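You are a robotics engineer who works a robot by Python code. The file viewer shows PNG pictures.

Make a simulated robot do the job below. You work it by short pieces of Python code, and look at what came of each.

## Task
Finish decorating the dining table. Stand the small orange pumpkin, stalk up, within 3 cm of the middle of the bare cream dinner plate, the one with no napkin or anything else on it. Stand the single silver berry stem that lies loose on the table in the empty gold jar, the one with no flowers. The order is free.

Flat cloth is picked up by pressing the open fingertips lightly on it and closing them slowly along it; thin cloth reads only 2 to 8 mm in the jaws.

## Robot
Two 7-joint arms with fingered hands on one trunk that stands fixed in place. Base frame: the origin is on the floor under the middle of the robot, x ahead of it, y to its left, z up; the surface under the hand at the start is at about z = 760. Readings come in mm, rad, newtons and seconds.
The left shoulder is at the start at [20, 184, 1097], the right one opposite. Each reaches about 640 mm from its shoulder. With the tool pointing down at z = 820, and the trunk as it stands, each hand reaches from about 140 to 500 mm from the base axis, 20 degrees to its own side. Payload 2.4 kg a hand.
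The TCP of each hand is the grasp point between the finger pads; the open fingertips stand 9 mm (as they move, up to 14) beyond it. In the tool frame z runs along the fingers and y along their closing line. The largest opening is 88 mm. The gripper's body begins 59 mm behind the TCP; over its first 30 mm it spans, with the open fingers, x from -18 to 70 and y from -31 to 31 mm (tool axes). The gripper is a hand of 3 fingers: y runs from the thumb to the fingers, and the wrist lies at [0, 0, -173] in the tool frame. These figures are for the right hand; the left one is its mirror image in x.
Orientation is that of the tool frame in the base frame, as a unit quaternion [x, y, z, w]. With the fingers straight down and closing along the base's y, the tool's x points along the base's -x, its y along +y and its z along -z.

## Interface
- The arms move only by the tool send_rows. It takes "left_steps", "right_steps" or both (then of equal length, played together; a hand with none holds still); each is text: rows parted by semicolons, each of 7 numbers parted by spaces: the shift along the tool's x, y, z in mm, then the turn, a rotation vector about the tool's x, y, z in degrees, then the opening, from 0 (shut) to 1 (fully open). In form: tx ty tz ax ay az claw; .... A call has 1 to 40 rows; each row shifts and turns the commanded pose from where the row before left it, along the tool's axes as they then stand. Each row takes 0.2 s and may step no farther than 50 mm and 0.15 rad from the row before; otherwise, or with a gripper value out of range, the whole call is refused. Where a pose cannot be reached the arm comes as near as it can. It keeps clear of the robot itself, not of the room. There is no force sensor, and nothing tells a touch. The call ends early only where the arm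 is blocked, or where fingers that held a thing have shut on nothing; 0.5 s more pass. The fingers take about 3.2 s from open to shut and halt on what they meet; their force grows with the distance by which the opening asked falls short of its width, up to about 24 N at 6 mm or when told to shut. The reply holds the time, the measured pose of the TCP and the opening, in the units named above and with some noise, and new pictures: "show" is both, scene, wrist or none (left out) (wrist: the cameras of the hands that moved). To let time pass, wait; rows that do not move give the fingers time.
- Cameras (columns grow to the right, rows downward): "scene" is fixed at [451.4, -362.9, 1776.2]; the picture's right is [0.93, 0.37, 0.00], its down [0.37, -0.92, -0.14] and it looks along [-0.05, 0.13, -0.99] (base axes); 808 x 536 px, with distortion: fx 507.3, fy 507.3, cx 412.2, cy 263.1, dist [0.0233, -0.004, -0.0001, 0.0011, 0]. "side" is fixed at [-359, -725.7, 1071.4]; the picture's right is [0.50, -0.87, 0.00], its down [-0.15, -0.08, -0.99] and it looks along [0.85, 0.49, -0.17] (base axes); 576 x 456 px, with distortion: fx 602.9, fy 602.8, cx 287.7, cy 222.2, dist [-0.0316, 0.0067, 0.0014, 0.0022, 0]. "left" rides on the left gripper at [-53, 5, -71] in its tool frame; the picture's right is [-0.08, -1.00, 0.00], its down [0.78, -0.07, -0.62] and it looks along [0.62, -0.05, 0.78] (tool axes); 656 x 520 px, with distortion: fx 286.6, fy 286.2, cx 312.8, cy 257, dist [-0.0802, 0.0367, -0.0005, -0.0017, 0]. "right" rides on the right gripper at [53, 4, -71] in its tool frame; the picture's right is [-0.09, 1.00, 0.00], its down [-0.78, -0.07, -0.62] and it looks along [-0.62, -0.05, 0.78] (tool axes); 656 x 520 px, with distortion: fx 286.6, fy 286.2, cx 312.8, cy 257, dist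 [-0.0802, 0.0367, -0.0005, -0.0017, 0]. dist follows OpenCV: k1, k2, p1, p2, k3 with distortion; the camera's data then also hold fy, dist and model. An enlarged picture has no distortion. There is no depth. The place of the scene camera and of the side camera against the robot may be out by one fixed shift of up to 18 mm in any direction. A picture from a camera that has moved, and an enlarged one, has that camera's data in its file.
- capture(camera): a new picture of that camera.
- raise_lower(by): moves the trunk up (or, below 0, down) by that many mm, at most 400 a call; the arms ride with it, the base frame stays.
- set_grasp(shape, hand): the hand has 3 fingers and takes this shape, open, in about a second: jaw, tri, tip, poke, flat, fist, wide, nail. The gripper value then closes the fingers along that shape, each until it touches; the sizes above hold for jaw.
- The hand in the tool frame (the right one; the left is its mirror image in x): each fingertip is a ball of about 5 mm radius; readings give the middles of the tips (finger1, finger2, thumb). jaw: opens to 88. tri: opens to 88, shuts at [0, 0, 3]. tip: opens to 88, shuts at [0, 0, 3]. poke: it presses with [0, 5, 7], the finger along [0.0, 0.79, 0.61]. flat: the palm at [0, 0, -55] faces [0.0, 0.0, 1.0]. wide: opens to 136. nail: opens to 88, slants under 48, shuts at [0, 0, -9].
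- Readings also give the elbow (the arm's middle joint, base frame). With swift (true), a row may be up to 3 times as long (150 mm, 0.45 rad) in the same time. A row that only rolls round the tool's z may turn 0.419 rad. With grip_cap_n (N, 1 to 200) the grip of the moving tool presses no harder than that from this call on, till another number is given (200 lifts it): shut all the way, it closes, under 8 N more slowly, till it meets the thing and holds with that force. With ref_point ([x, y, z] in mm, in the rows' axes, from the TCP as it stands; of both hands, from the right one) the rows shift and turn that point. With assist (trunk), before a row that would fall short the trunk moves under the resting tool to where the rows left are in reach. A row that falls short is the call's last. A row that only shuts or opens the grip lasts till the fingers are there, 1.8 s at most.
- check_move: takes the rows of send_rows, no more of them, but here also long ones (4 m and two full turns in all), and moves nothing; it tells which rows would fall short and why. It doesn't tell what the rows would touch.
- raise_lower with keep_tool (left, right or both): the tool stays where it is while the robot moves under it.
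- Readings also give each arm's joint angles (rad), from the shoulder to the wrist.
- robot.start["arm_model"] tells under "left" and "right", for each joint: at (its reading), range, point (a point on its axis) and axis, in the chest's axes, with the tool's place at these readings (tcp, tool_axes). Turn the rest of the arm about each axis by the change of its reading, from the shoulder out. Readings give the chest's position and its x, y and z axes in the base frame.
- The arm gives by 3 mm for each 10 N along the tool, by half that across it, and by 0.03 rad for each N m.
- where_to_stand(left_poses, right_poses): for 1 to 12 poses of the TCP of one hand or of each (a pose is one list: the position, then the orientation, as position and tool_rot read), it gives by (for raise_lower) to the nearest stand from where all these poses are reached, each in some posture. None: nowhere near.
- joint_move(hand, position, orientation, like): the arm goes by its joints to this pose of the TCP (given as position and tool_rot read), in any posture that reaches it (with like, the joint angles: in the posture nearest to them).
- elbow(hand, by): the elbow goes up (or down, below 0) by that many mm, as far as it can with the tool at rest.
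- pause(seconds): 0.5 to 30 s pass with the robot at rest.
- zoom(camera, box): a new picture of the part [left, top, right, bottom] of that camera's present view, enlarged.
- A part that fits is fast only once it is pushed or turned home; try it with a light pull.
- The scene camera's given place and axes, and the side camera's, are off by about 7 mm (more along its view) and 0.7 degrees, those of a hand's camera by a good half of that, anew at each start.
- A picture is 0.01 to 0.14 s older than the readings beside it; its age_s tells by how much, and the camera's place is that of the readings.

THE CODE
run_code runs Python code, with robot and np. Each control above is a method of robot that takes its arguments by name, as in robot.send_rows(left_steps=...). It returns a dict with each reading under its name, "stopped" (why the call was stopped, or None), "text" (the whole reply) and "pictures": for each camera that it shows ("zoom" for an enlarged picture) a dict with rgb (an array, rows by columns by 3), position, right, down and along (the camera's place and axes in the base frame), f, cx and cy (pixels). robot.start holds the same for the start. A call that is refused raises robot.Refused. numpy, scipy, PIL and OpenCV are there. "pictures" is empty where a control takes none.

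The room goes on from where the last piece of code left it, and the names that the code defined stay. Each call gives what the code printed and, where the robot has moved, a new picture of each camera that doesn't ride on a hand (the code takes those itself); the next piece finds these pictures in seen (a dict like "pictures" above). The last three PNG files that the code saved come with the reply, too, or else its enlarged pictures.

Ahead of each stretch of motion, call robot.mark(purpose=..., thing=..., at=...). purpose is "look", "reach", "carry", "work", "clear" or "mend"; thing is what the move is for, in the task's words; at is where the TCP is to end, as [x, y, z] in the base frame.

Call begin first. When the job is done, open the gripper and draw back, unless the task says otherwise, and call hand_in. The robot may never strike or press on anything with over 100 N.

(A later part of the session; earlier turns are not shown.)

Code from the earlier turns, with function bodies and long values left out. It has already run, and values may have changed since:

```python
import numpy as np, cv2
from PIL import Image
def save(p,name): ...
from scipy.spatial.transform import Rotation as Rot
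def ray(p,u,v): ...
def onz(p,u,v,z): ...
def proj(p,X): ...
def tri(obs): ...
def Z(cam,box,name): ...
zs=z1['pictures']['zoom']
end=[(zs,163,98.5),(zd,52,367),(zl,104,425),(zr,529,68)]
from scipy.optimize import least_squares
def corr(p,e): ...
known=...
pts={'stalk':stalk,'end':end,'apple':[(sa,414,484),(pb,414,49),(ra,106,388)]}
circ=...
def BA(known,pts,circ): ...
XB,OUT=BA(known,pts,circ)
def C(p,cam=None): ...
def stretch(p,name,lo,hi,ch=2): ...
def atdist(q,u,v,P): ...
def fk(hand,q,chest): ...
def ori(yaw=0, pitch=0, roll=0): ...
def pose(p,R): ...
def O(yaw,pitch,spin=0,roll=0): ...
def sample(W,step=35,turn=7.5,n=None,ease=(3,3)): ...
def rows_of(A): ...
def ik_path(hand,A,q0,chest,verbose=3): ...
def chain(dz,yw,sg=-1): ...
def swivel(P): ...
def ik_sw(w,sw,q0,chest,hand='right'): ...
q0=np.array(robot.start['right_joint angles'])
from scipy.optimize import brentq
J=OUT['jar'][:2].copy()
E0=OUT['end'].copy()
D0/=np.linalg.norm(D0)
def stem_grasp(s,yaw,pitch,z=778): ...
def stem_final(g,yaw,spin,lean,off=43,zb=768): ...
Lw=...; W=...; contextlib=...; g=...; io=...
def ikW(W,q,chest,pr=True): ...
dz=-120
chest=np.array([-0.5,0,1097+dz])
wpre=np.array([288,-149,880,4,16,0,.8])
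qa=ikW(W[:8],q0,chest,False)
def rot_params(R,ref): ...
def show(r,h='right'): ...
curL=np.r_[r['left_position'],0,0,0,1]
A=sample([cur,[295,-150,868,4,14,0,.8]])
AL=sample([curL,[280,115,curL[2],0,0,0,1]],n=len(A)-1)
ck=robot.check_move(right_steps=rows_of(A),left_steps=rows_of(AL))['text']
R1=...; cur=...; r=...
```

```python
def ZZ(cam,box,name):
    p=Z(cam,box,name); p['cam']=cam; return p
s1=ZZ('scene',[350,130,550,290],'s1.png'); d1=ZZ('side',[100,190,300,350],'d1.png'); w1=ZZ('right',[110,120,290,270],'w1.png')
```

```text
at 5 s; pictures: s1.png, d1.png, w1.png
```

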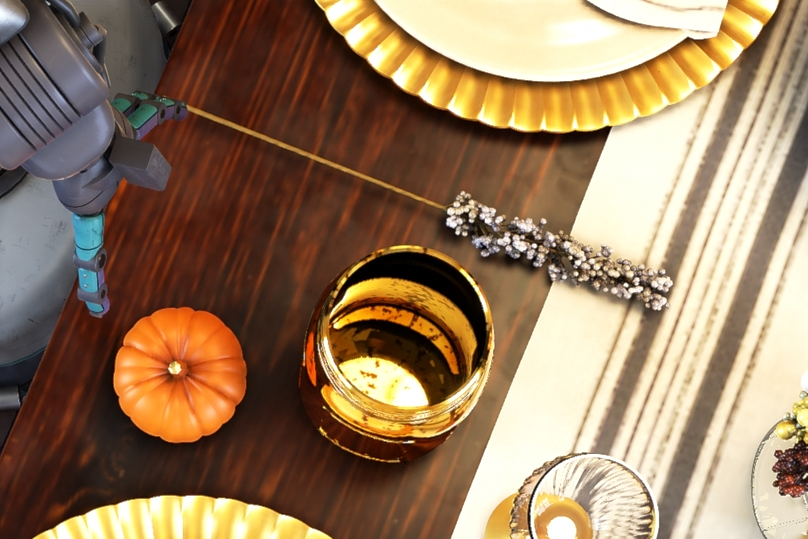

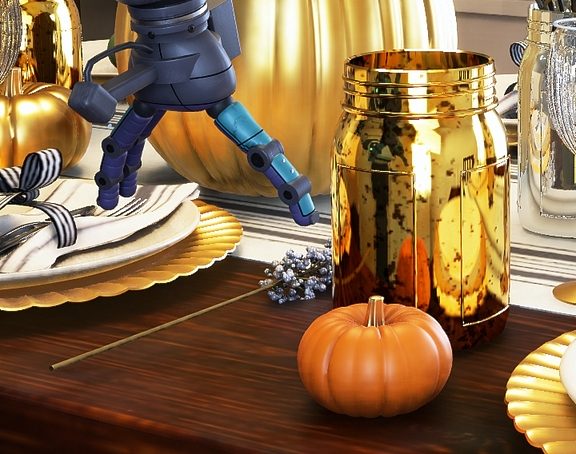

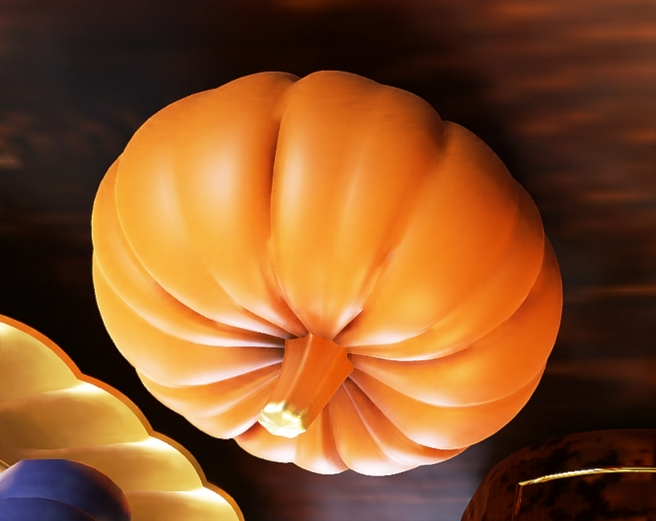

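```python
pts['stalk2']=[(s1,174.5,368),(d1,376,298),(w1,283,420)]
pts['end']=end+[(R1,497,56)]
XB,OUT=BA(known,pts,circ)
def pump_center(p,z=785):
    hsv=cv2.cvtColor(p['rgb'],cv2.COLOR_RGB2HSV); m=((hsv[...,0]<16)&(hsv[...,1]>120)&(hsv[...,2]>165)).astype(np.uint8)
    m=cv2.morphologyEx(m,cv2.MORPH_CLOSE,np.ones((5,5)));m=cv2.morphologyEx(m,cv2.MORPH_OPEN,np.ones((7,7)))
    cs,_=cv2.findContours(m,cv2.RETR_EXTERNAL,cv2.CHAIN_APPROX_NONE); c=max(cs,key=cv2.contourArea)[:,0]
    P=np.array([onz(C(p),u,v,z)[:2] for u,v in c]); s=least_squares(lambda x:np.linalg.norm(P-x[:2],axis=1)-x[2],np.r_[P.mean(0),40]); return s.x,s.fun.std()
print(pump_center(s1),pump_center(zs))
for uv in [(297,360),(453,360)]: print(atdist(C(d1),*uv,[344,-215,785]))
```

```text
cost 27.403241795079637 140 max 2.2976450420890218
scene [ 2.9 -1.  -3.9] [-0.79, 0.05, -0.16]
side [-0.9  0.2 -1.2] [-0.29, 0.02, -0.14]
left [ 0.8 -0.7 -4.6] [0.07, 0.11, -0.05]
right [ 1.4  0.3 -0.4] [0.34, 0.02, 0.14]
shift [6.  8.9 7.2]
stalk [ 315.2 -149.3  819. ]
end [268.5 -61.9 776.4]
apple [ 737.1 -440.4  827.7]
stalk2 [ 343.3 -219.4  818.6]
plate [ 434.4 -435.5  789.4  137.7]
jar [ 459.2 -171.6  924.7   45. ]
wine [ 580.7 -227.9  936.9   32.8]
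glass [ 739.9 -316.4  845.1   30.9]
(array([ 343.5, -216.7,   39.5]), np.float64(0.7374210907416539)) (array([ 315.2, -146.3,   39.8]), np.float64(0.7998019864290239))
[ 321.7 -184.   785.6]
[ 369.3 -250.2  782.9]
at 5 s; pictures: none, as the robot has not moved
```

```python
def go(W,step=35,turn=7.5,ease=(3,3),showp='wrist',extra='',**kw):
    global cur,r
    A=sample([cur]+[list(w) for w in W],step=step,turn=turn,ease=ease)
    rows=rows_of(A)+extra
    ck=robot.check_move(right_steps=rows)['text']
    if not ck.startswith('every row'):
        print('NOT MOVED',ck); return None
    r=robot.send_rows(right_steps=rows,show=showp,**kw); show(r); cur=A[-1].copy()
    print('rows',len(A)-1,'err',np.array(r['right_position'])-cur[:3],(O(*cur[3:6]).inv()*Rot.from_quat(r['right_tool_rot'])).as_rotvec(degrees=True))
    if 'right' in r['pictures']:
        p=r['pictures']['right'];p['cam']='right';save(p,'wr.png');return p
    return True
def claw(v,showp='wrist',wait=0,**kw):
    global r
    r=robot.send_rows(right_steps='; '.join(['0 0 0 0 0 0 %.3f'%v]*(1+wait)),show=showp,**kw); cur[6]=v; show(r)
    if 'right' in r['pictures']:
        p=r['pictures']['right'];p['cam']='right';save(p,'wr.png');return p
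robot.mark(purpose='reach',thing='small orange pumpkin',at=[343,-217,786])
R2=go([[323,-214,843,-7,20,0,.8],[342.7,-216.5,786,-7,20,0,.8]],step=28,ease=(2,4))
d2=ZZ('side',[150,210,330,355],'d2.png')
```

```text
stopped None t 6.6 pos [343.2, -217.4, 786.5] w 107.8 tips [[7.7, 59.0, -1.7], [-8.6, 59.2, -1.9], [-0.3, -59.5, -2.2]] q [2.482, 0.061, -0.072, 2.142, -2.236, -0.016, 0.688] elb [186.9, -202.4, 1148.7] chest [0.5, 0.1, 977.7]
rows 7 err [ 0.5 -0.9  0.5] [ 0.1  0.1 -0.2]
at 7 s; pictures: scene, side, wr.png, d2.png
```

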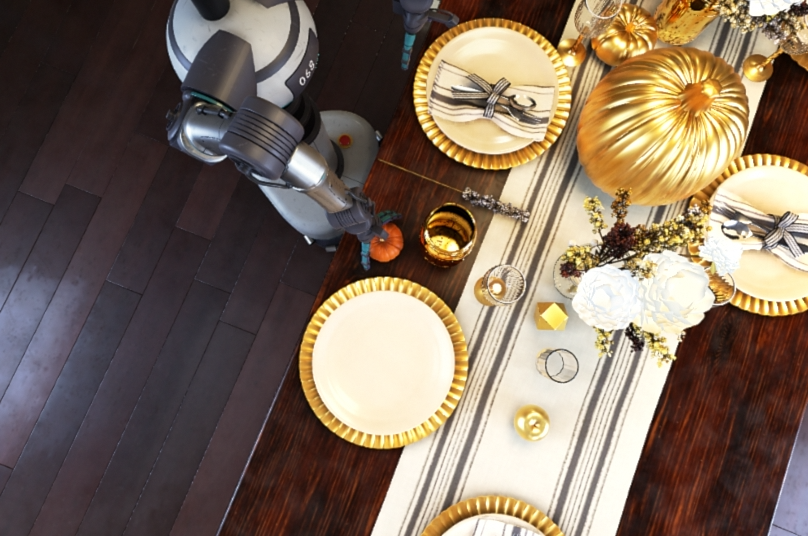

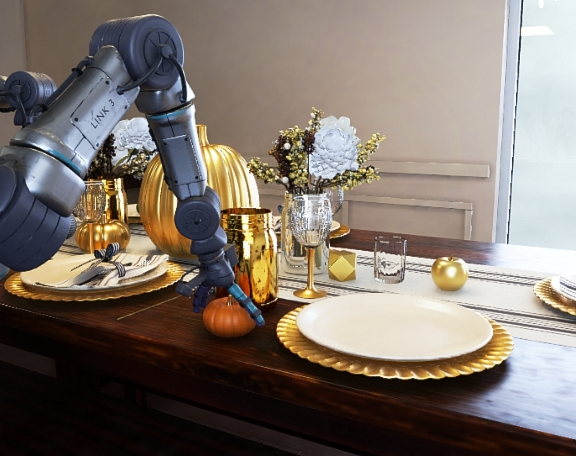

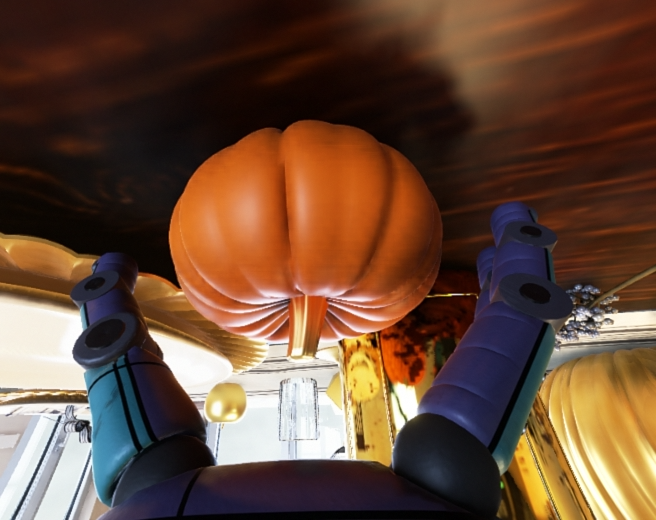

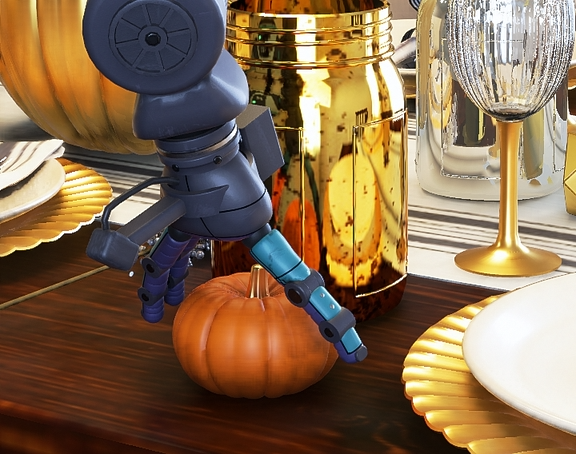

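```python
R3=claw(0.0,grip_cap_n=12)
d3=ZZ('side',[150,210,330,355],'d3.png')
```

```text
stopped None t 8.9 pos [343.2, -217.4, 786.1] w 72.1 tips [[8.2, 39.1, 4.1], [-8.4, 41.0, 3.8], [0.1, -43.1, 2.9]] q [2.48, 0.061, -0.072, 2.142, -2.238, -0.017, 0.688] elb [186.9, -202.4, 1148.7] chest [0.5, 0.1, 977.7]
at 9 s; pictures: scene, side, wr.png, d3.png
```

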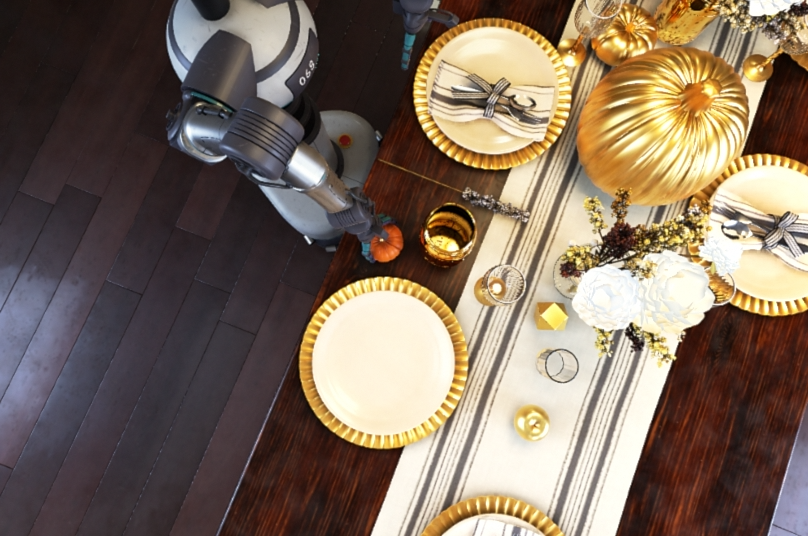

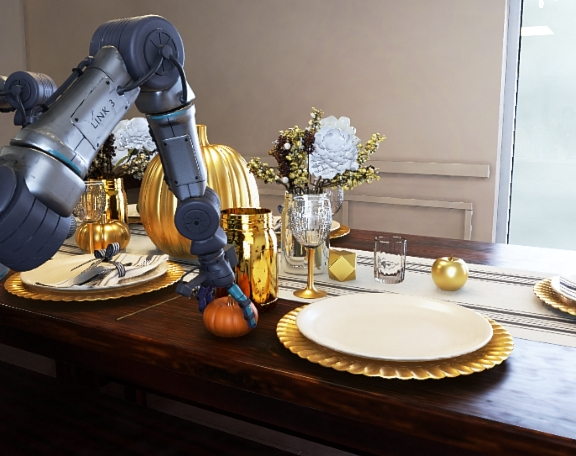

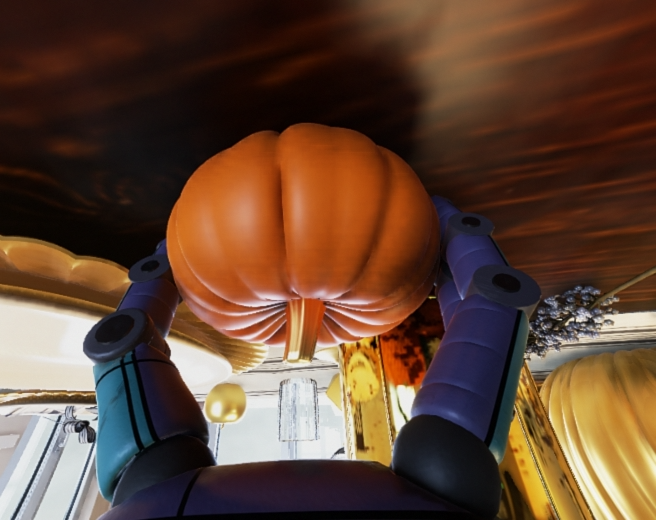

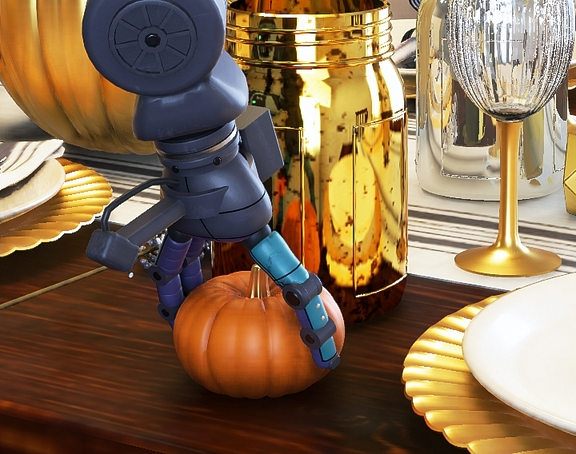

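```python
robot.mark(purpose='carry',thing='small orange pumpkin',at=[433,-434.5,799])
R4=go([[344,-221,826,-8,20,0,0],[375,-305,848,-16,20,0,0],[426,-420,834,-27,20,0,0],[433,-434.5,812,-28,20,0,0]],step=30,ease=(4,4))
d4=ZZ('side',[310,230,480,365],'d4.png'); s4=ZZ('scene',[290,265,480,460],'s4.png')
```

```text
stopped None t 11.9 pos [433.2, -435.5, 811.6] w 72.0 tips [[8.2, 39.1, 4.1], [-8.4, 41.0, 3.8], [0.1, -43.1, 2.9]] q [2.018, 0.267, -0.684, 1.052, -2.398, 0.766, 1.11] elb [230.9, -260.5, 1056.4] chest [-0.7, 1.0, 978.3]
rows 13 err [ 0.2 -1.  -0.4] [-0.   0.1 -0.3]
at 12 s; pictures: scene, side, wr.png, d4.png, s4.png
```

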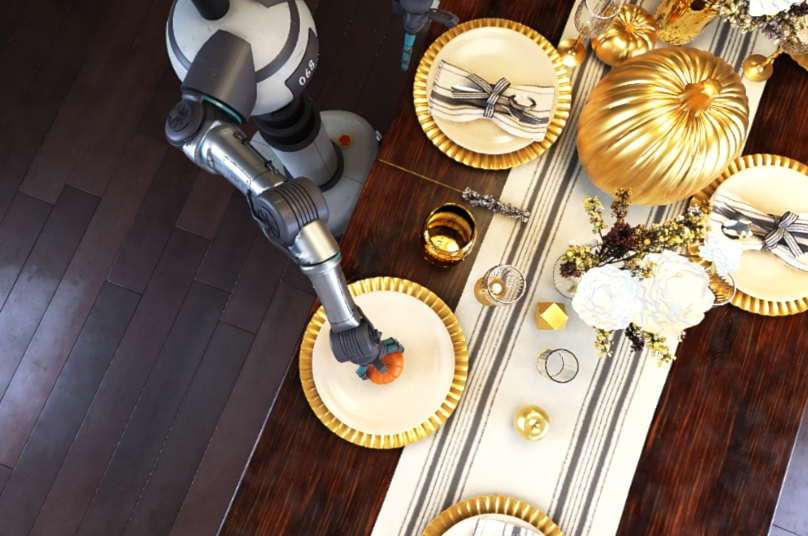

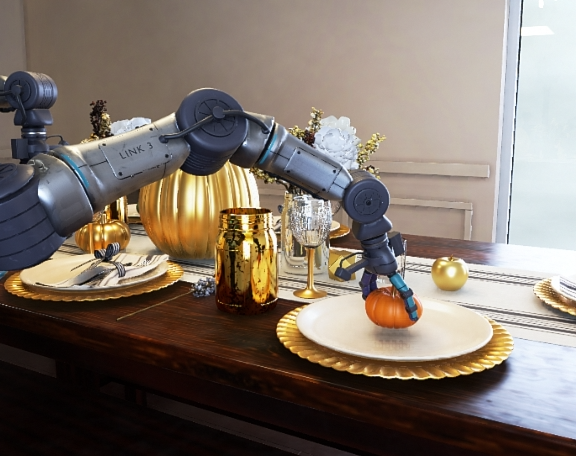

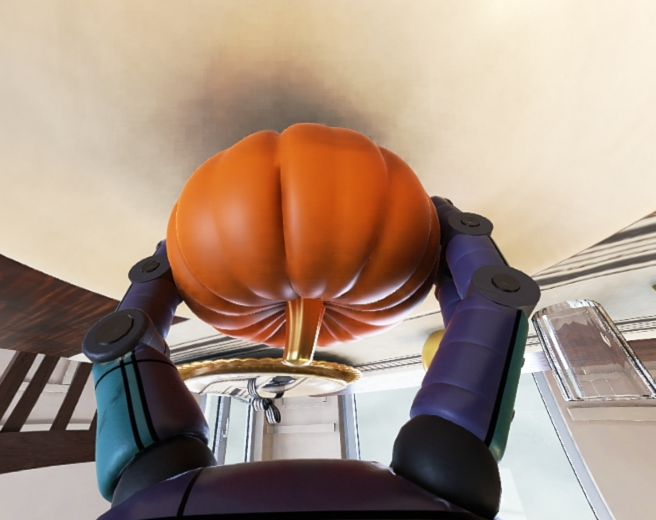

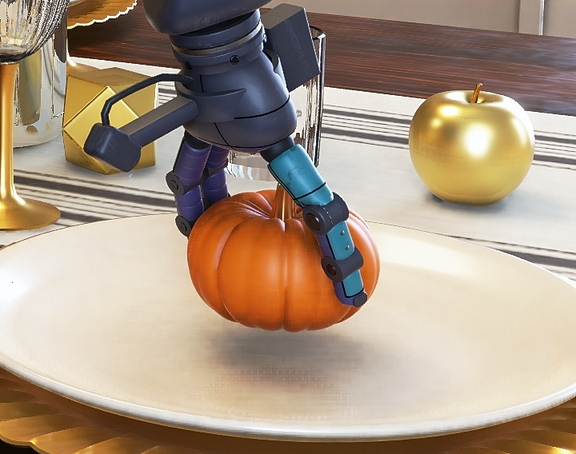

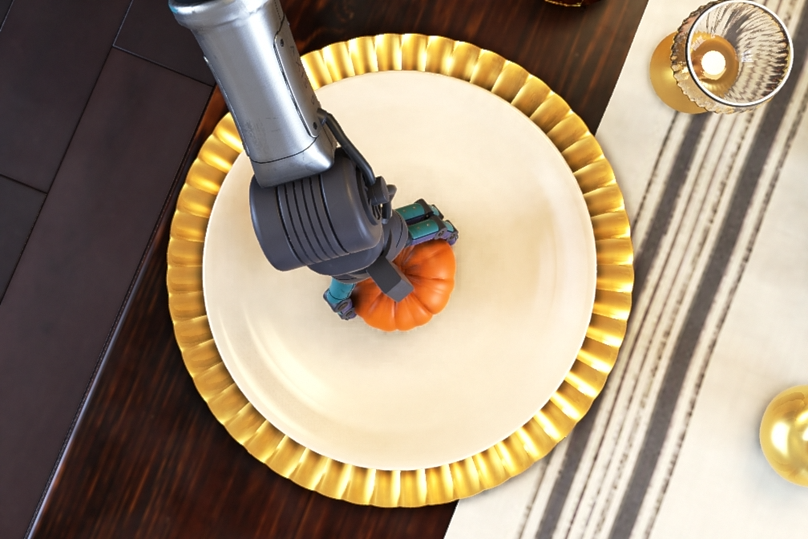

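```python
def shift(p1,p2,box):
    l,t,r_,b=box; g=lambda p:cv2.Laplacian(cv2.GaussianBlur(cv2.cvtColor(p['rgb'],cv2.COLOR_RGB2GRAY).astype(np.float32),(0,0),2),cv2.CV_32F)
    M=cv2.matchTemplate(g(p2)[t-20:b+20,l-20:r_+20],g(p1)[t:b,l:r_],cv2.TM_CCOEFF_NORMED); y,x=np.unravel_index(M.argmax(),M.shape)
    sp=lambda a,b,c:(a-c)/(2*(a-2*b+c))
    return round(float(x-20+sp(*M[y,x-1:x+2])),2),round(float(y-20+sp(*M[y-1:y+2,x])),2),round(float(M.max()),2)
print(shift(R3,R4,(240,250,370,365)))
R5=go([[433,-433.5,799,-28,20,0,0]],step=6,ease=(1,3))
print(shift(R4,R5,(240,250,370,365)))
d5=ZZ('side',[310,230,480,365],'d5.png')
```

```text
(-1.35, 0.02, 0.49)
stopped None t 13.1 pos [434.0, -433.4, 799.2] w 72.0 tips [[8.2, 39.1, 4.1], [-8.4, 41.0, 3.8], [0.1, -43.1, 2.9]] q [1.986, 0.267, -0.67, 1.056, -2.379, 0.737, 1.108] elb [235.1, -263.1, 1049.9] chest [-0.7, 1.0, 978.2]
rows 4 err [1.  0.1 0.2] [0.  0.  0.1]
(0.06, -0.06, 0.76)
at 13 s; pictures: scene, side, wr.png, d5.png
```

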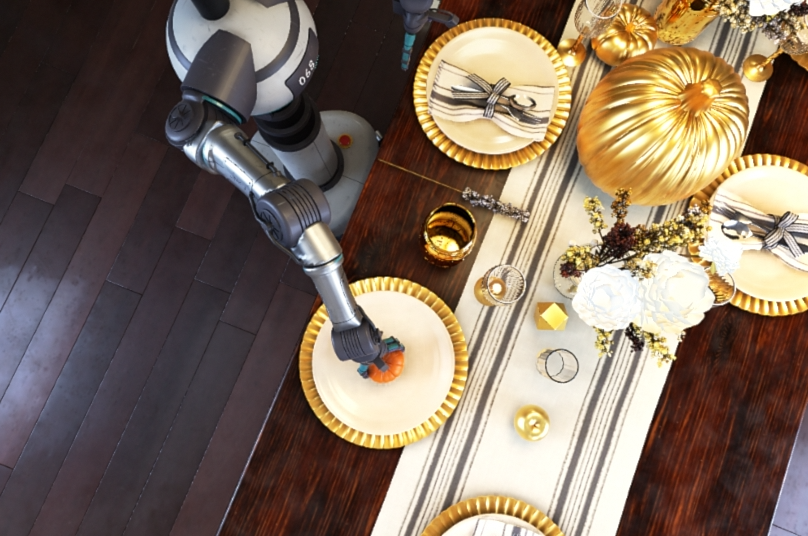

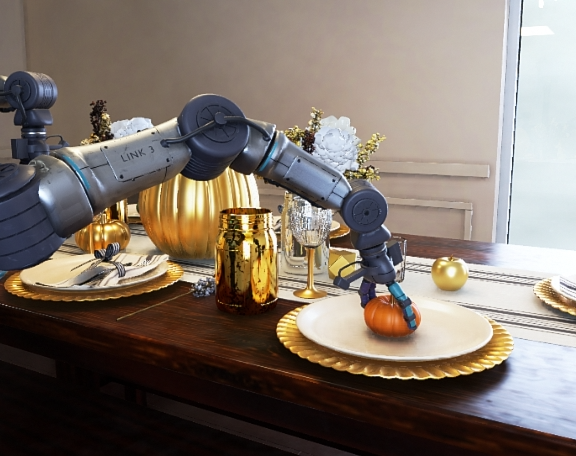

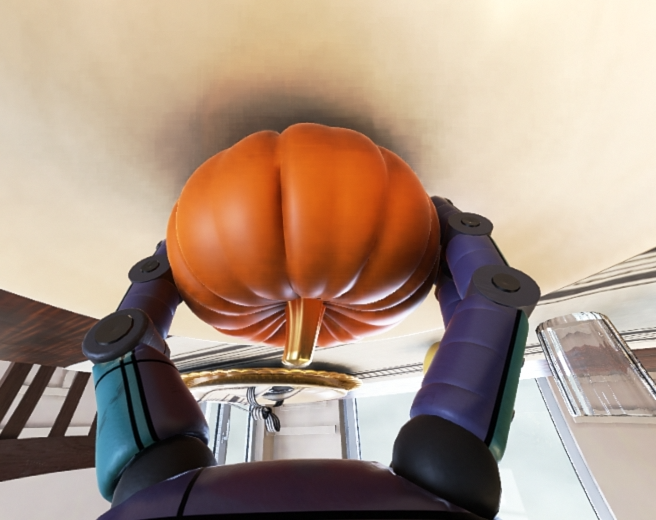

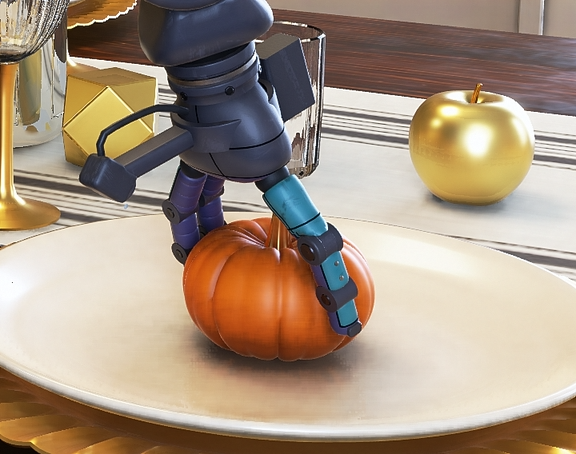

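```python
R6=go([[433,-433.5,796.2,-28,20,0,0]],step=3,ease=(1,1))
print(shift(R5,R6,(240,250,370,365)))
d6=ZZ('side',[310,230,480,365],'d6.png')
print('pumpkin',shift(d5,d6,(190,260,300,365)),'hand',shift(d5,d6,(70,40,320,200)),'px/mm',d6['f']/890)
```

```text
stopped None t 13.6 pos [432.4, -433.3, 795.8] w 72.0 tips [[8.2, 39.1, 4.1], [-8.4, 41.0, 3.8], [0.1, -43.1, 2.9]] q [1.983, 0.269, -0.668, 1.056, -2.377, 0.733, 1.107] elb [233.5, -262.1, 1050.5] chest [-0.8, 1.1, 978.3]
rows 1 err [-0.6  0.2 -0.4] [0.  0.  0.1]
(0.67, 1.23, 0.89)
pumpkin (0.21, 2.46, 0.9) hand (0.21, 2.44, 0.69) px/mm 2.2743820224719102
at 14 s; pictures: scene, side, wr.png, d6.png
```

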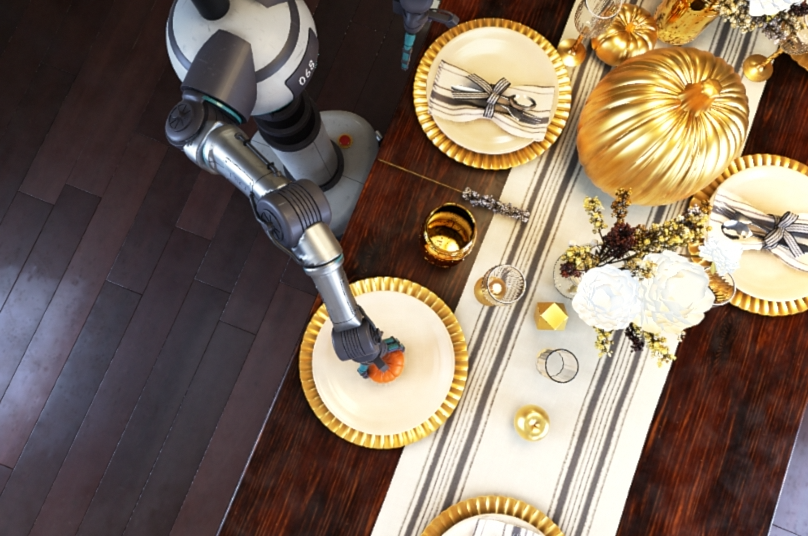

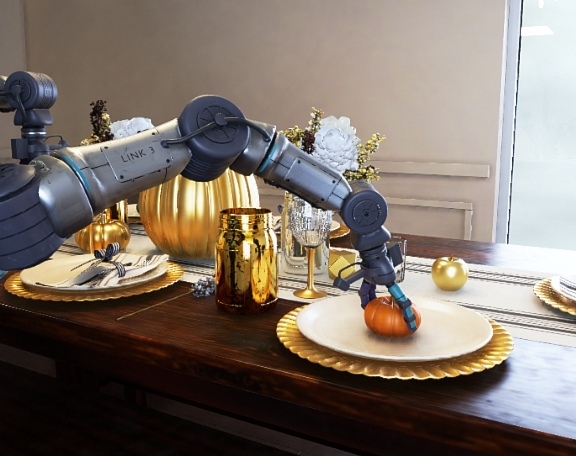

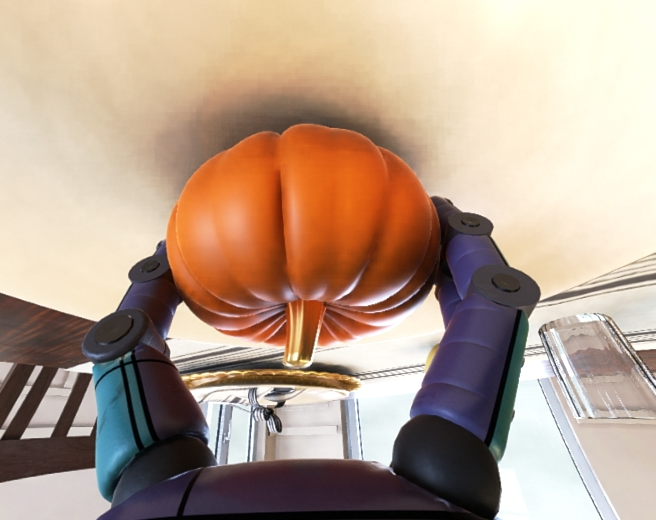

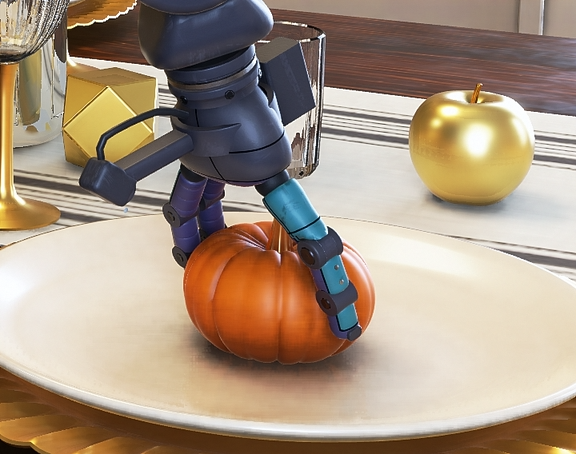

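```python
J=OUT['jar'][:2].copy(); WG=OUT['wine'][:2].copy()
def hand_spheres(w,width=None):
    h=(w[6]*136 if width is None else width)/2+5; S=[]
    for t in np.linspace(0,1,6):
        for x,sg in ((8,1),(-8,1),(0,-1)): S.append(('finger',[x,sg*(22+(h-22)*t),-58+63*t],9.5-3*t))
    S+=[('palm',[0,10,-72],22),('palm',[0,-10,-72],22),('neck',[0,0,-105],23),('cam',[58,3,-76],18),('cam',[35,3,-85],16),('box',[-34,0,-74],14),('box',[-34,0,-92],14),('cone',[0,0,-135],36),('wrist',[0,0,-173],47)]
    R=O(*w[3:6]); return [(n,R.apply(p)+w[:3],r_) for n,p,r_ in S]
def cyl(P,c,r_,z):
    a=np.linalg.norm(P[:2]-c)-r_; b=P[2]-z
    return np.hypot(a,b) if a>0 and b>0 else max(a,b)
OBS={'jar':lambda P:min(cyl(P,J,53,900),cyl(P,J,46,925)),'wine':lambda P:cyl(P,WG,39,937),'pumpkin':lambda P:min(cyl(P,np.array([434,-435]),40,820),cyl(P,np.array([434,-435]),8,832)),
'flowers':lambda P:min(cyl(P,np.array([730,-190]),108,1110),np.linalg.norm(P-[655,-60,983])-22),'table':lambda P:P[2]-760}
def clear(A,width=None):
    for k,f in OBS.items():
        m=min((f(P)-r_,n,i) for i,w in enumerate(A) for n,P,r_ in hand_spheres(w,width)); print('%s %.0f (%s,%d)'%(k,*m),end='; ')
    print()
g=stem_grasp(228,14,19); print(g)
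pre=g.copy(); pre[:3]+=[-30,0,90]
Wt=[[420,-426,862,-28,20,0,.73],[385,-330,920,-15,20,-40,.62],[364,-230,945,0,20,-82,.5],[392,-112,938,11,20,-128,.45],pre]
A=sample([np.r_[cur[:6],.73]]+Wt,step=40,turn=8.2); clear(A); clear(sample([pre,g])); print(len(A))
fin,d,B=stem_final(g,-24,-172,27); top=fin.copy(); top[:3]+=np.r_[(J-B[:2])*.3,180]; top[3]=-10
Wc=np.array([cur]+Wt+[g,g+[0,0,50,2,3,0,0],[505,-85,1040,16,50,-167,0],top,(top+fin)/2,fin,fin+[-80,36,30,0,0,0,.5]]); Wc[:,6]=.5
print(robot.check_move(right_steps=rows_of(Wc))['text']); print(fin); clear([fin],60)
```

```text
[ 496.4  -59.5  778.    14.    19.  -165.8    0.5]
jar 6 (finger,26); wine 123 (cam,28); pumpkin -6 (finger,0); flowers 120 (cam,29); table 22 (finger,0); 
jar 9 (wrist,5); wine 107 (finger,5); pumpkin 296 (finger,2); flowers 110 (cam,5); table 1 (finger,5); 
30
every row is in reach
right fingertips at the last pose, as now bent (base frame): [[411.0, -212.0, 1004.0], [410.0, -211.0, 988.0], [444.0, -138.0, 1007.0]]
[ 503.5 -210.5  971.9  -24.    82.8 -172.     0. ]
jar 9 (box,0); wine 46 (finger,0); pumpkin 206 (finger,0); flowers 93 (finger,0); table 174 (box,0);
at 14 s; pictures: scene, side
```

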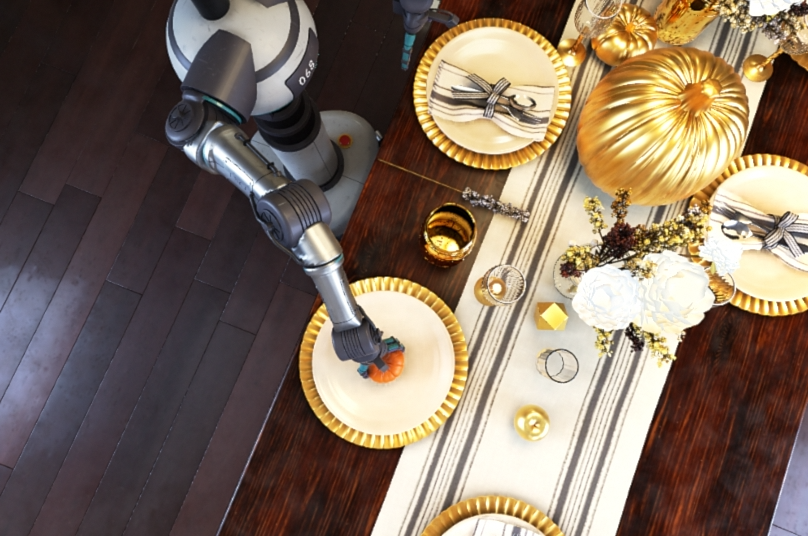

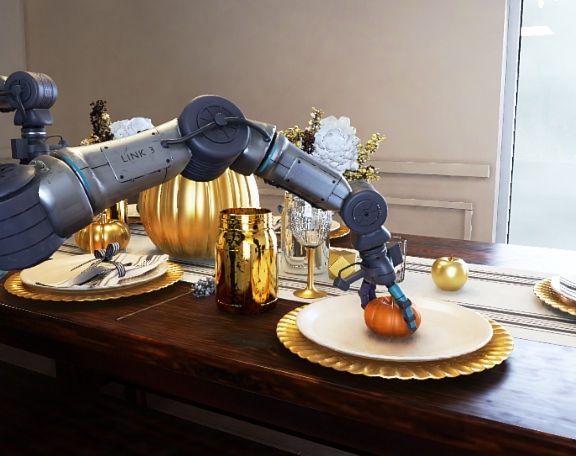

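```python
for yw in (4,12,8):
    g=stem_grasp(235,yw,19.5)
    pre=g.copy(); pre[:3]+=[-30,1,85]
    Wt=[[420,-426,862,-28,20,0,.75],[382,-328,922,-15,20,-42,.62],[358,-222,950,0,20,-86,.5],[380,-100,946,min(yw,9),20,-134,.45],[435,-60,915,yw,19.5,g[5]+8,.45],pre]
    A=sample([np.r_[cur[:6],.75]]+Wt,step=40,turn=8.2); clear(A[2:]); clear(sample([pre,g])); print(len(A))
    fin,d,B=stem_final(g,-24,-172,27); top=fin.copy(); top[:3]+=np.r_[(J-B[:2])*.3,180]; top[3]=-10
    Wc=np.array([cur]+Wt+[g,g+[0,0,50,2,3,0,0],[505,-85,1040,16,50,-167,0],top,(top+fin)/2,fin,fin+[-80,36,30,0,0,0,.5]]); Wc[:,6]=.5
    print(yw,robot.check_move(right_steps=rows_of(Wc))['text']); print(fin); clear([fin],60)
```

```text
jar 17 (finger,26); wine 120 (finger,28); pumpkin 13 (finger,0); flowers 115 (cam,28); table 61 (finger,0); 
jar 18 (wrist,5); wine 104 (finger,5); pumpkin 297 (finger,2); flowers 108 (cam,5); table 3 (finger,5); 
31
4 every row is in reach
right fingertips at the last pose, as now bent (base frame): [[414.0, -215.0, 1010.0], [412.0, -214.0, 994.0], [446.0, -140.0, 1014.0]]
[ 506.  -212.6  978.2  -24.    83.8 -172.     0. ]
jar 14 (box,0); wine 49 (finger,0); pumpkin 209 (finger,0); flowers 91 (finger,0); table 179 (box,0); 
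jar 17 (finger,26); wine 121 (finger,28); pumpkin 13 (finger,0); flowers 115 (cam,28); table 61 (finger,0); 
jar 10 (wrist,5); wine 104 (finger,5); pumpkin 297 (finger,2); flowers 105 (cam,5); table 2 (finger,5); 
31
12 every row is in reach
right fingertips at the last pose, as now bent (base frame): [[414.0, -214.0, 1010.0], [412.0, -213.0, 994.0], [446.0, -140.0, 1014.0]]
[ 506.  -212.5  978.2  -24.    83.4 -172.     0. ]
jar 14 (box,0); wine 49 (finger,0); pumpkin 209 (finger,0); flowers 90 (finger,0); table 179 (box,0); 
jar 17 (finger,26); wine 120 (finger,28); pumpkin 13 (finger,0); flowers 115 (cam,28); table 61 (finger,0); 
jar 14 (wrist,5); wine 104 (finger,5); pumpkin 297 (finger,2); flowers 107 (cam,5); table 3 (finger,5); 
31
8 every row is in reach
right fingertips at the last pose, as now bent (base frame): [[414.0, -214.0, 1010.0], [412.0, -214.0, 994.0], [446.0, -140.0, 1014.0]]
[ 506.  -212.6  978.2  -24.    83.6 -172.     0. ]
jar 14 (box,0); wine 49 (finger,0); pumpkin 209 (finger,0); flowers 91 (finger,0); table 179 (box,0);
at 14 s; pictures: scene, side
```

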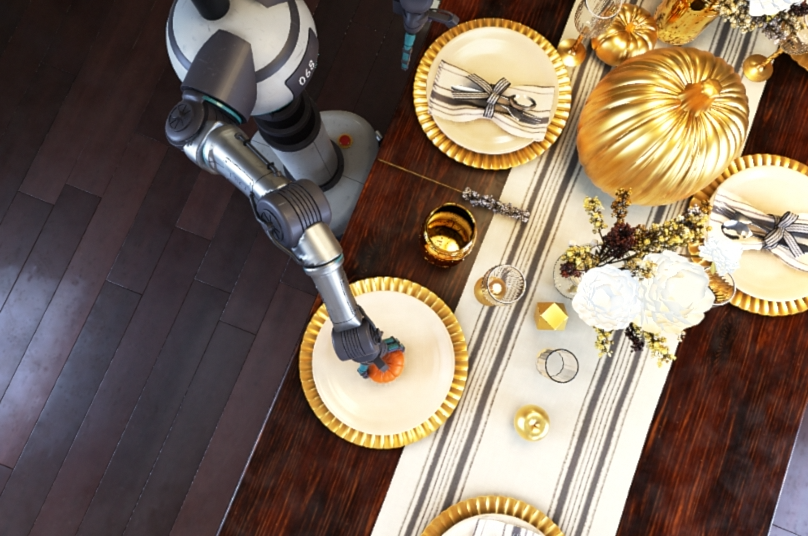

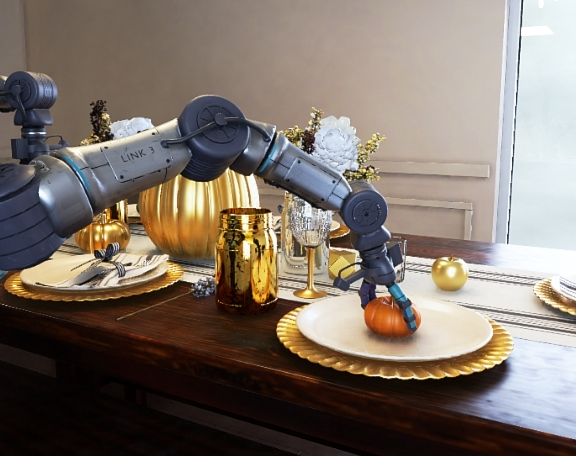

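```python
robot.mark(purpose='clear',thing='small orange pumpkin',at=[420,-426,858])
claw(.75,showp='none')
assert r['right_grip_width']>95
go([[420,-426,858,-28,20,0,.75]],step=30,ease=(3,1),showp='none')
robot.mark(purpose='reach',thing='silver berry stem',at=[503,-59,778])
Wt[4][1]=-57; Wt[5][1]=-57
R7=go(Wt[1:],step=40,turn=8.2,ease=(2,3))
s7=ZZ('scene',[290,265,480,460],'s7.png'); print(pump_center(s7,797),OUT['plate'])
d7=ZZ('side',[100,150,330,340],'d7.png')
```

```text
stopped None t 15.4 pos [432.7, -433.1, 794.9] w 100.5 tips [[7.5, 55.7, 0.3], [-7.8, 56.8, 0.0], [-0.7, -57.6, -2.3]] q [1.981, 0.269, -0.667, 1.059, -2.375, 0.73, 1.105] elb [236.7, -263.3, 1048.7] chest [-0.7, 1.1, 978.3]
stopped None t 16.6 pos [420.1, -426.3, 856.2] w 100.6 tips [[7.5, 55.7, 0.3], [-7.8, 56.8, 0.0], [-0.7, -57.6, -2.3]] q [2.168, 0.187, -0.757, 1.189, -2.396, 0.822, 1.093] elb [223.3, -242.7, 1092.3] chest [-0.7, 1.1, 978.3]
rows 4 err [ 0.1 -0.3 -1.8] [0.  0.  0.1]
stopped None t 22.7 pos [473.7, -57.5, 862.4] w 62.1 tips [[7.7, 35.9, 2.7], [-8.1, 37.7, 3.7], [0.3, -36.9, 1.6]] q [2.26, -0.356, -0.023, 1.127, -2.88, 0.78, -1.424] elb [210.6, -99.8, 1096.6] chest [0.2, 0.3, 975.8]
rows 28 err [ 0.3 -0.5 -0.6] [-0.3 -0.1 -0.1]
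(array([ 435.1, -434.7,   39.7]), np.float64(0.5635383491499204)) [ 434.4 -435.5  789.4  137.7]
at 23 s; pictures: scene, side, wr.png, s7.png, d7.png
```

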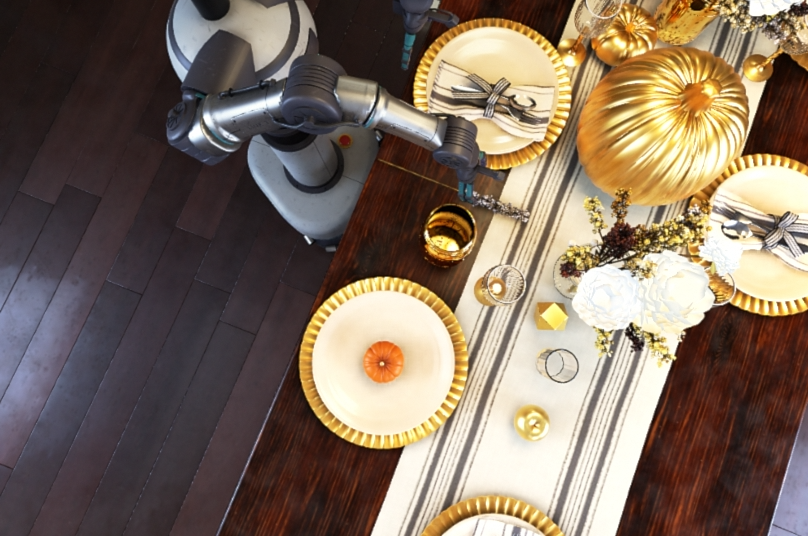

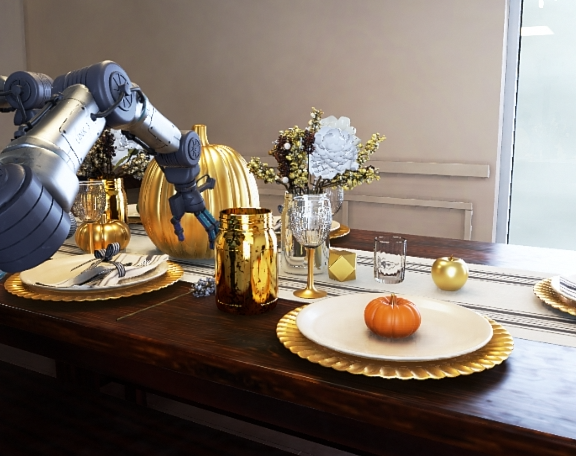

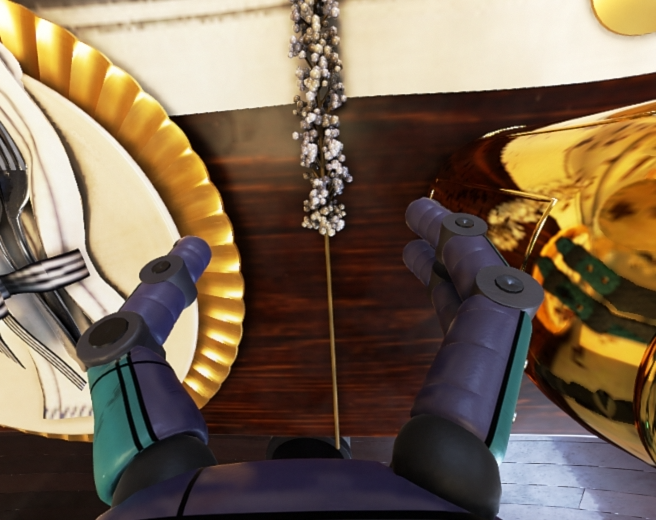

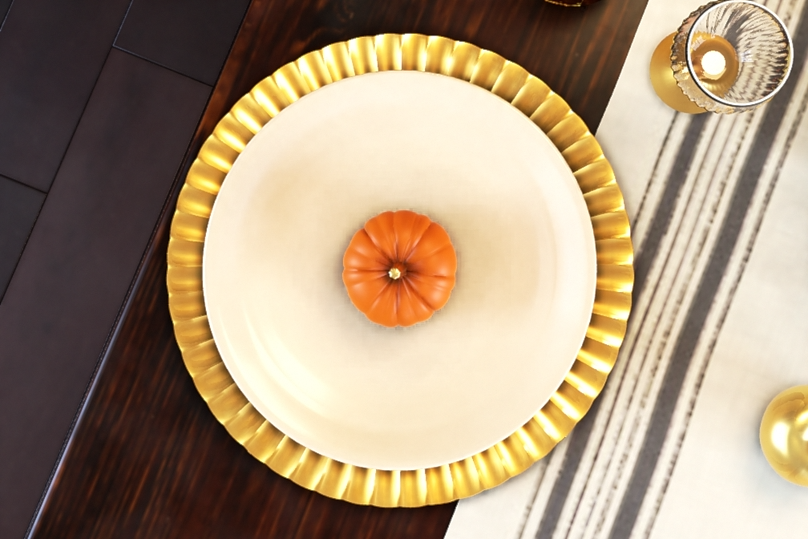

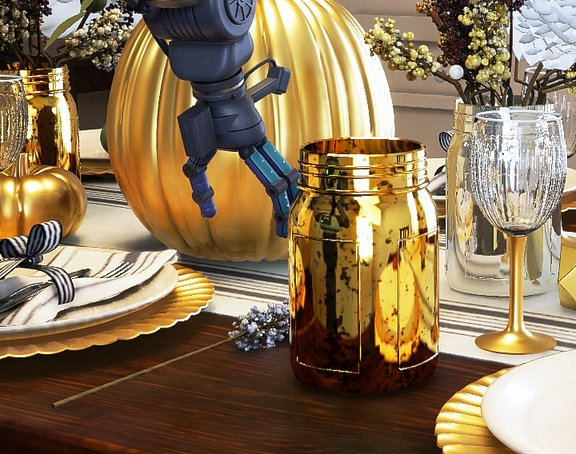

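```python
w7=ZZ('right',[230,0,420,260],'w7.png')
q=C(R7)
for uv in [(326.5,238),(332,340),(337.5,450)]: print(onz(q,*uv,776))
# top-down rectified view at z=776
xs=np.arange(430,600,.25); ys=np.arange(-10,-110,-.25); X,Y=np.meshgrid(xs,ys)
uv=proj(C(w7),np.c_[X.ravel(),Y.ravel(),np.full(X.size,776)]).astype(np.float32)
im=cv2.remap(w7['rgb'],uv[:,0].reshape(X.shape),uv[:,1].reshape(X.shape),cv2.INTER_LINEAR)
for x in range(440,600,20): cv2.line(im,((x-430)*4,0),((x-430)*4,40),(0,200,0)); cv2.putText(im,str(x),((x-430)*4+2,30),0,.45,(0,200,0))
for y in range(-20,-110,-20): cv2.line(im,(0,(-10-y)*4),(680,(-10-y)*4),(0,200,0)); cv2.putText(im,str(y),(2,(-10-y)*4-2),0,.45,(0,200,0))
Image.fromarray(im).save('top.png')
```

```text
[454.8 -59.6 776. ]
[380.2 -59.4 776. ]
[267.6 -59.1 776. ]
at 23 s; pictures: w7.png, top.png
```

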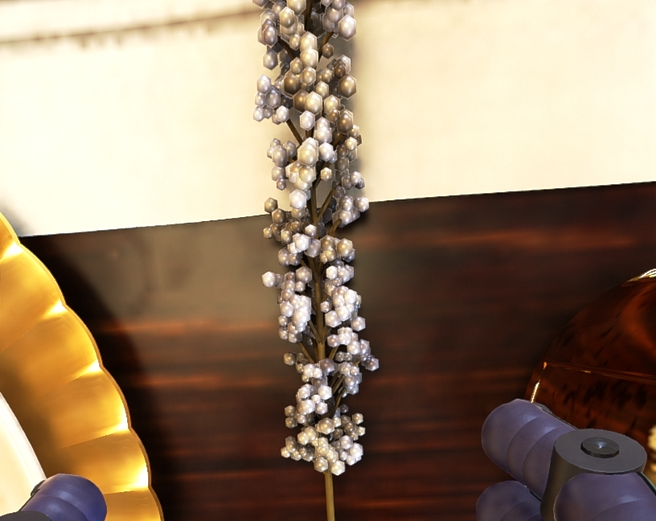

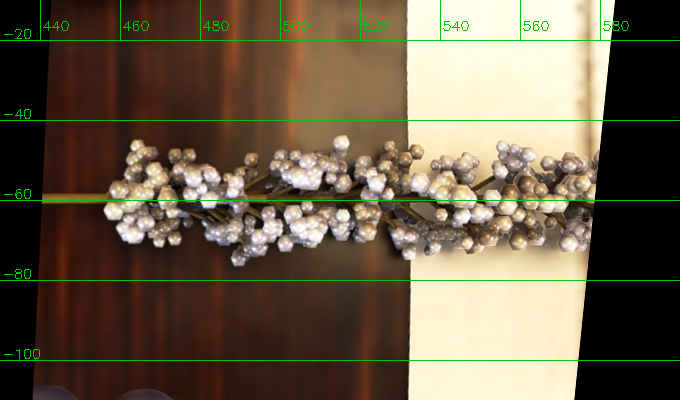

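```python
E0=np.array([268.5,-61.2,776.4]); D0=np.array([597.3,-59.5,776.])-E0; D0/=np.linalg.norm(D0)
g=stem_grasp(234,8,19.5,777.5); print(g)
R8=go([g],step=28,ease=(2,4))
s8=ZZ('scene',[400,130,560,280],'s8.png'); d8=ZZ('side',[130,180,300,320],'d8.png')
```

```text
[ 502.5  -60.   777.5    8.    19.5 -171.8    0.5]
stopped None t 24.2 pos [502.6, -59.2, 778.2] w 62.1 tips [[7.7, 35.9, 2.7], [-8.1, 37.7, 3.7], [0.3, -36.9, 1.6]] q [1.888, -0.365, -0.183, 0.815, -2.819, 0.747, -1.435] elb [245.1, -102.5, 1021.6] chest [0.3, 0.3, 975.4]
rows 6 err [0.1 0.8 0.7] [-0.2  0.  -0.3]
at 24 s; pictures: scene, side, wr.png, s8.png, d8.png
```

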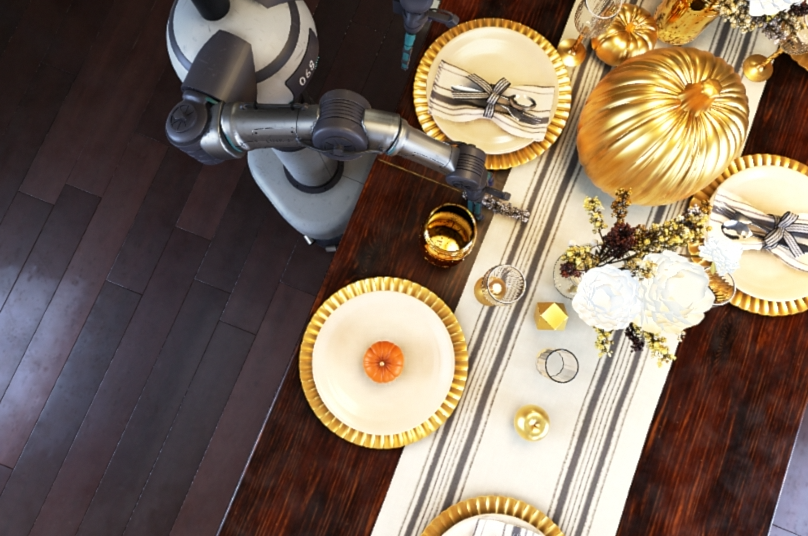

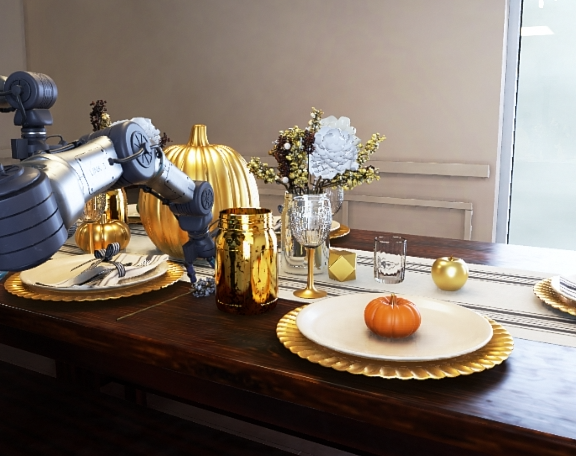

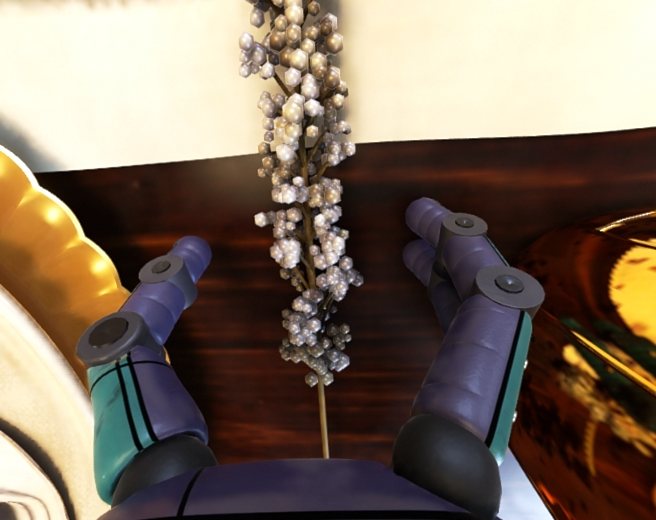

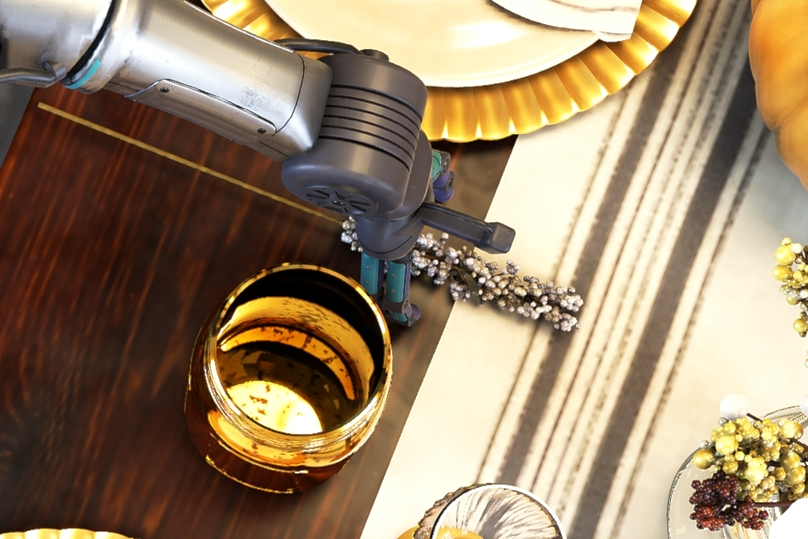

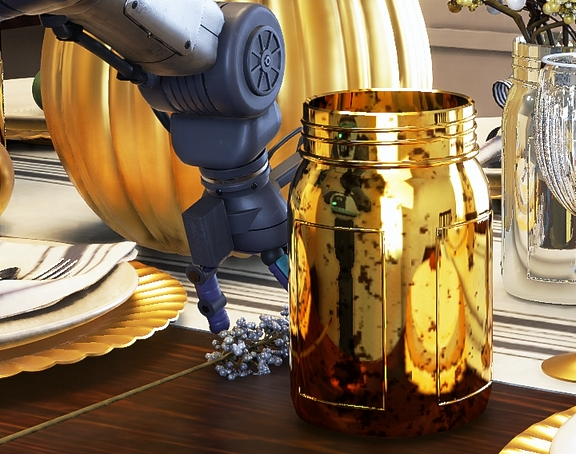

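```python
R9=claw(0.0,grip_cap_n=8)
s9=ZZ('scene',[400,130,560,280],'s9.png'); d9=ZZ('side',[100,190,300,350],'d9.png')
```

```text
stopped None t 26.7 pos [502.7, -59.0, 777.8] w 23.0 tips [[7.9, 13.0, 3.3], [-8.1, 15.0, 3.4], [0.0, -18.3, 1.6]] q [1.885, -0.365, -0.183, 0.813, -2.819, 0.747, -1.433] elb [245.1, -102.5, 1021.6] chest [0.3, 0.3, 975.4]
at 27 s; pictures: scene, side, wr.png, s9.png, d9.png
```

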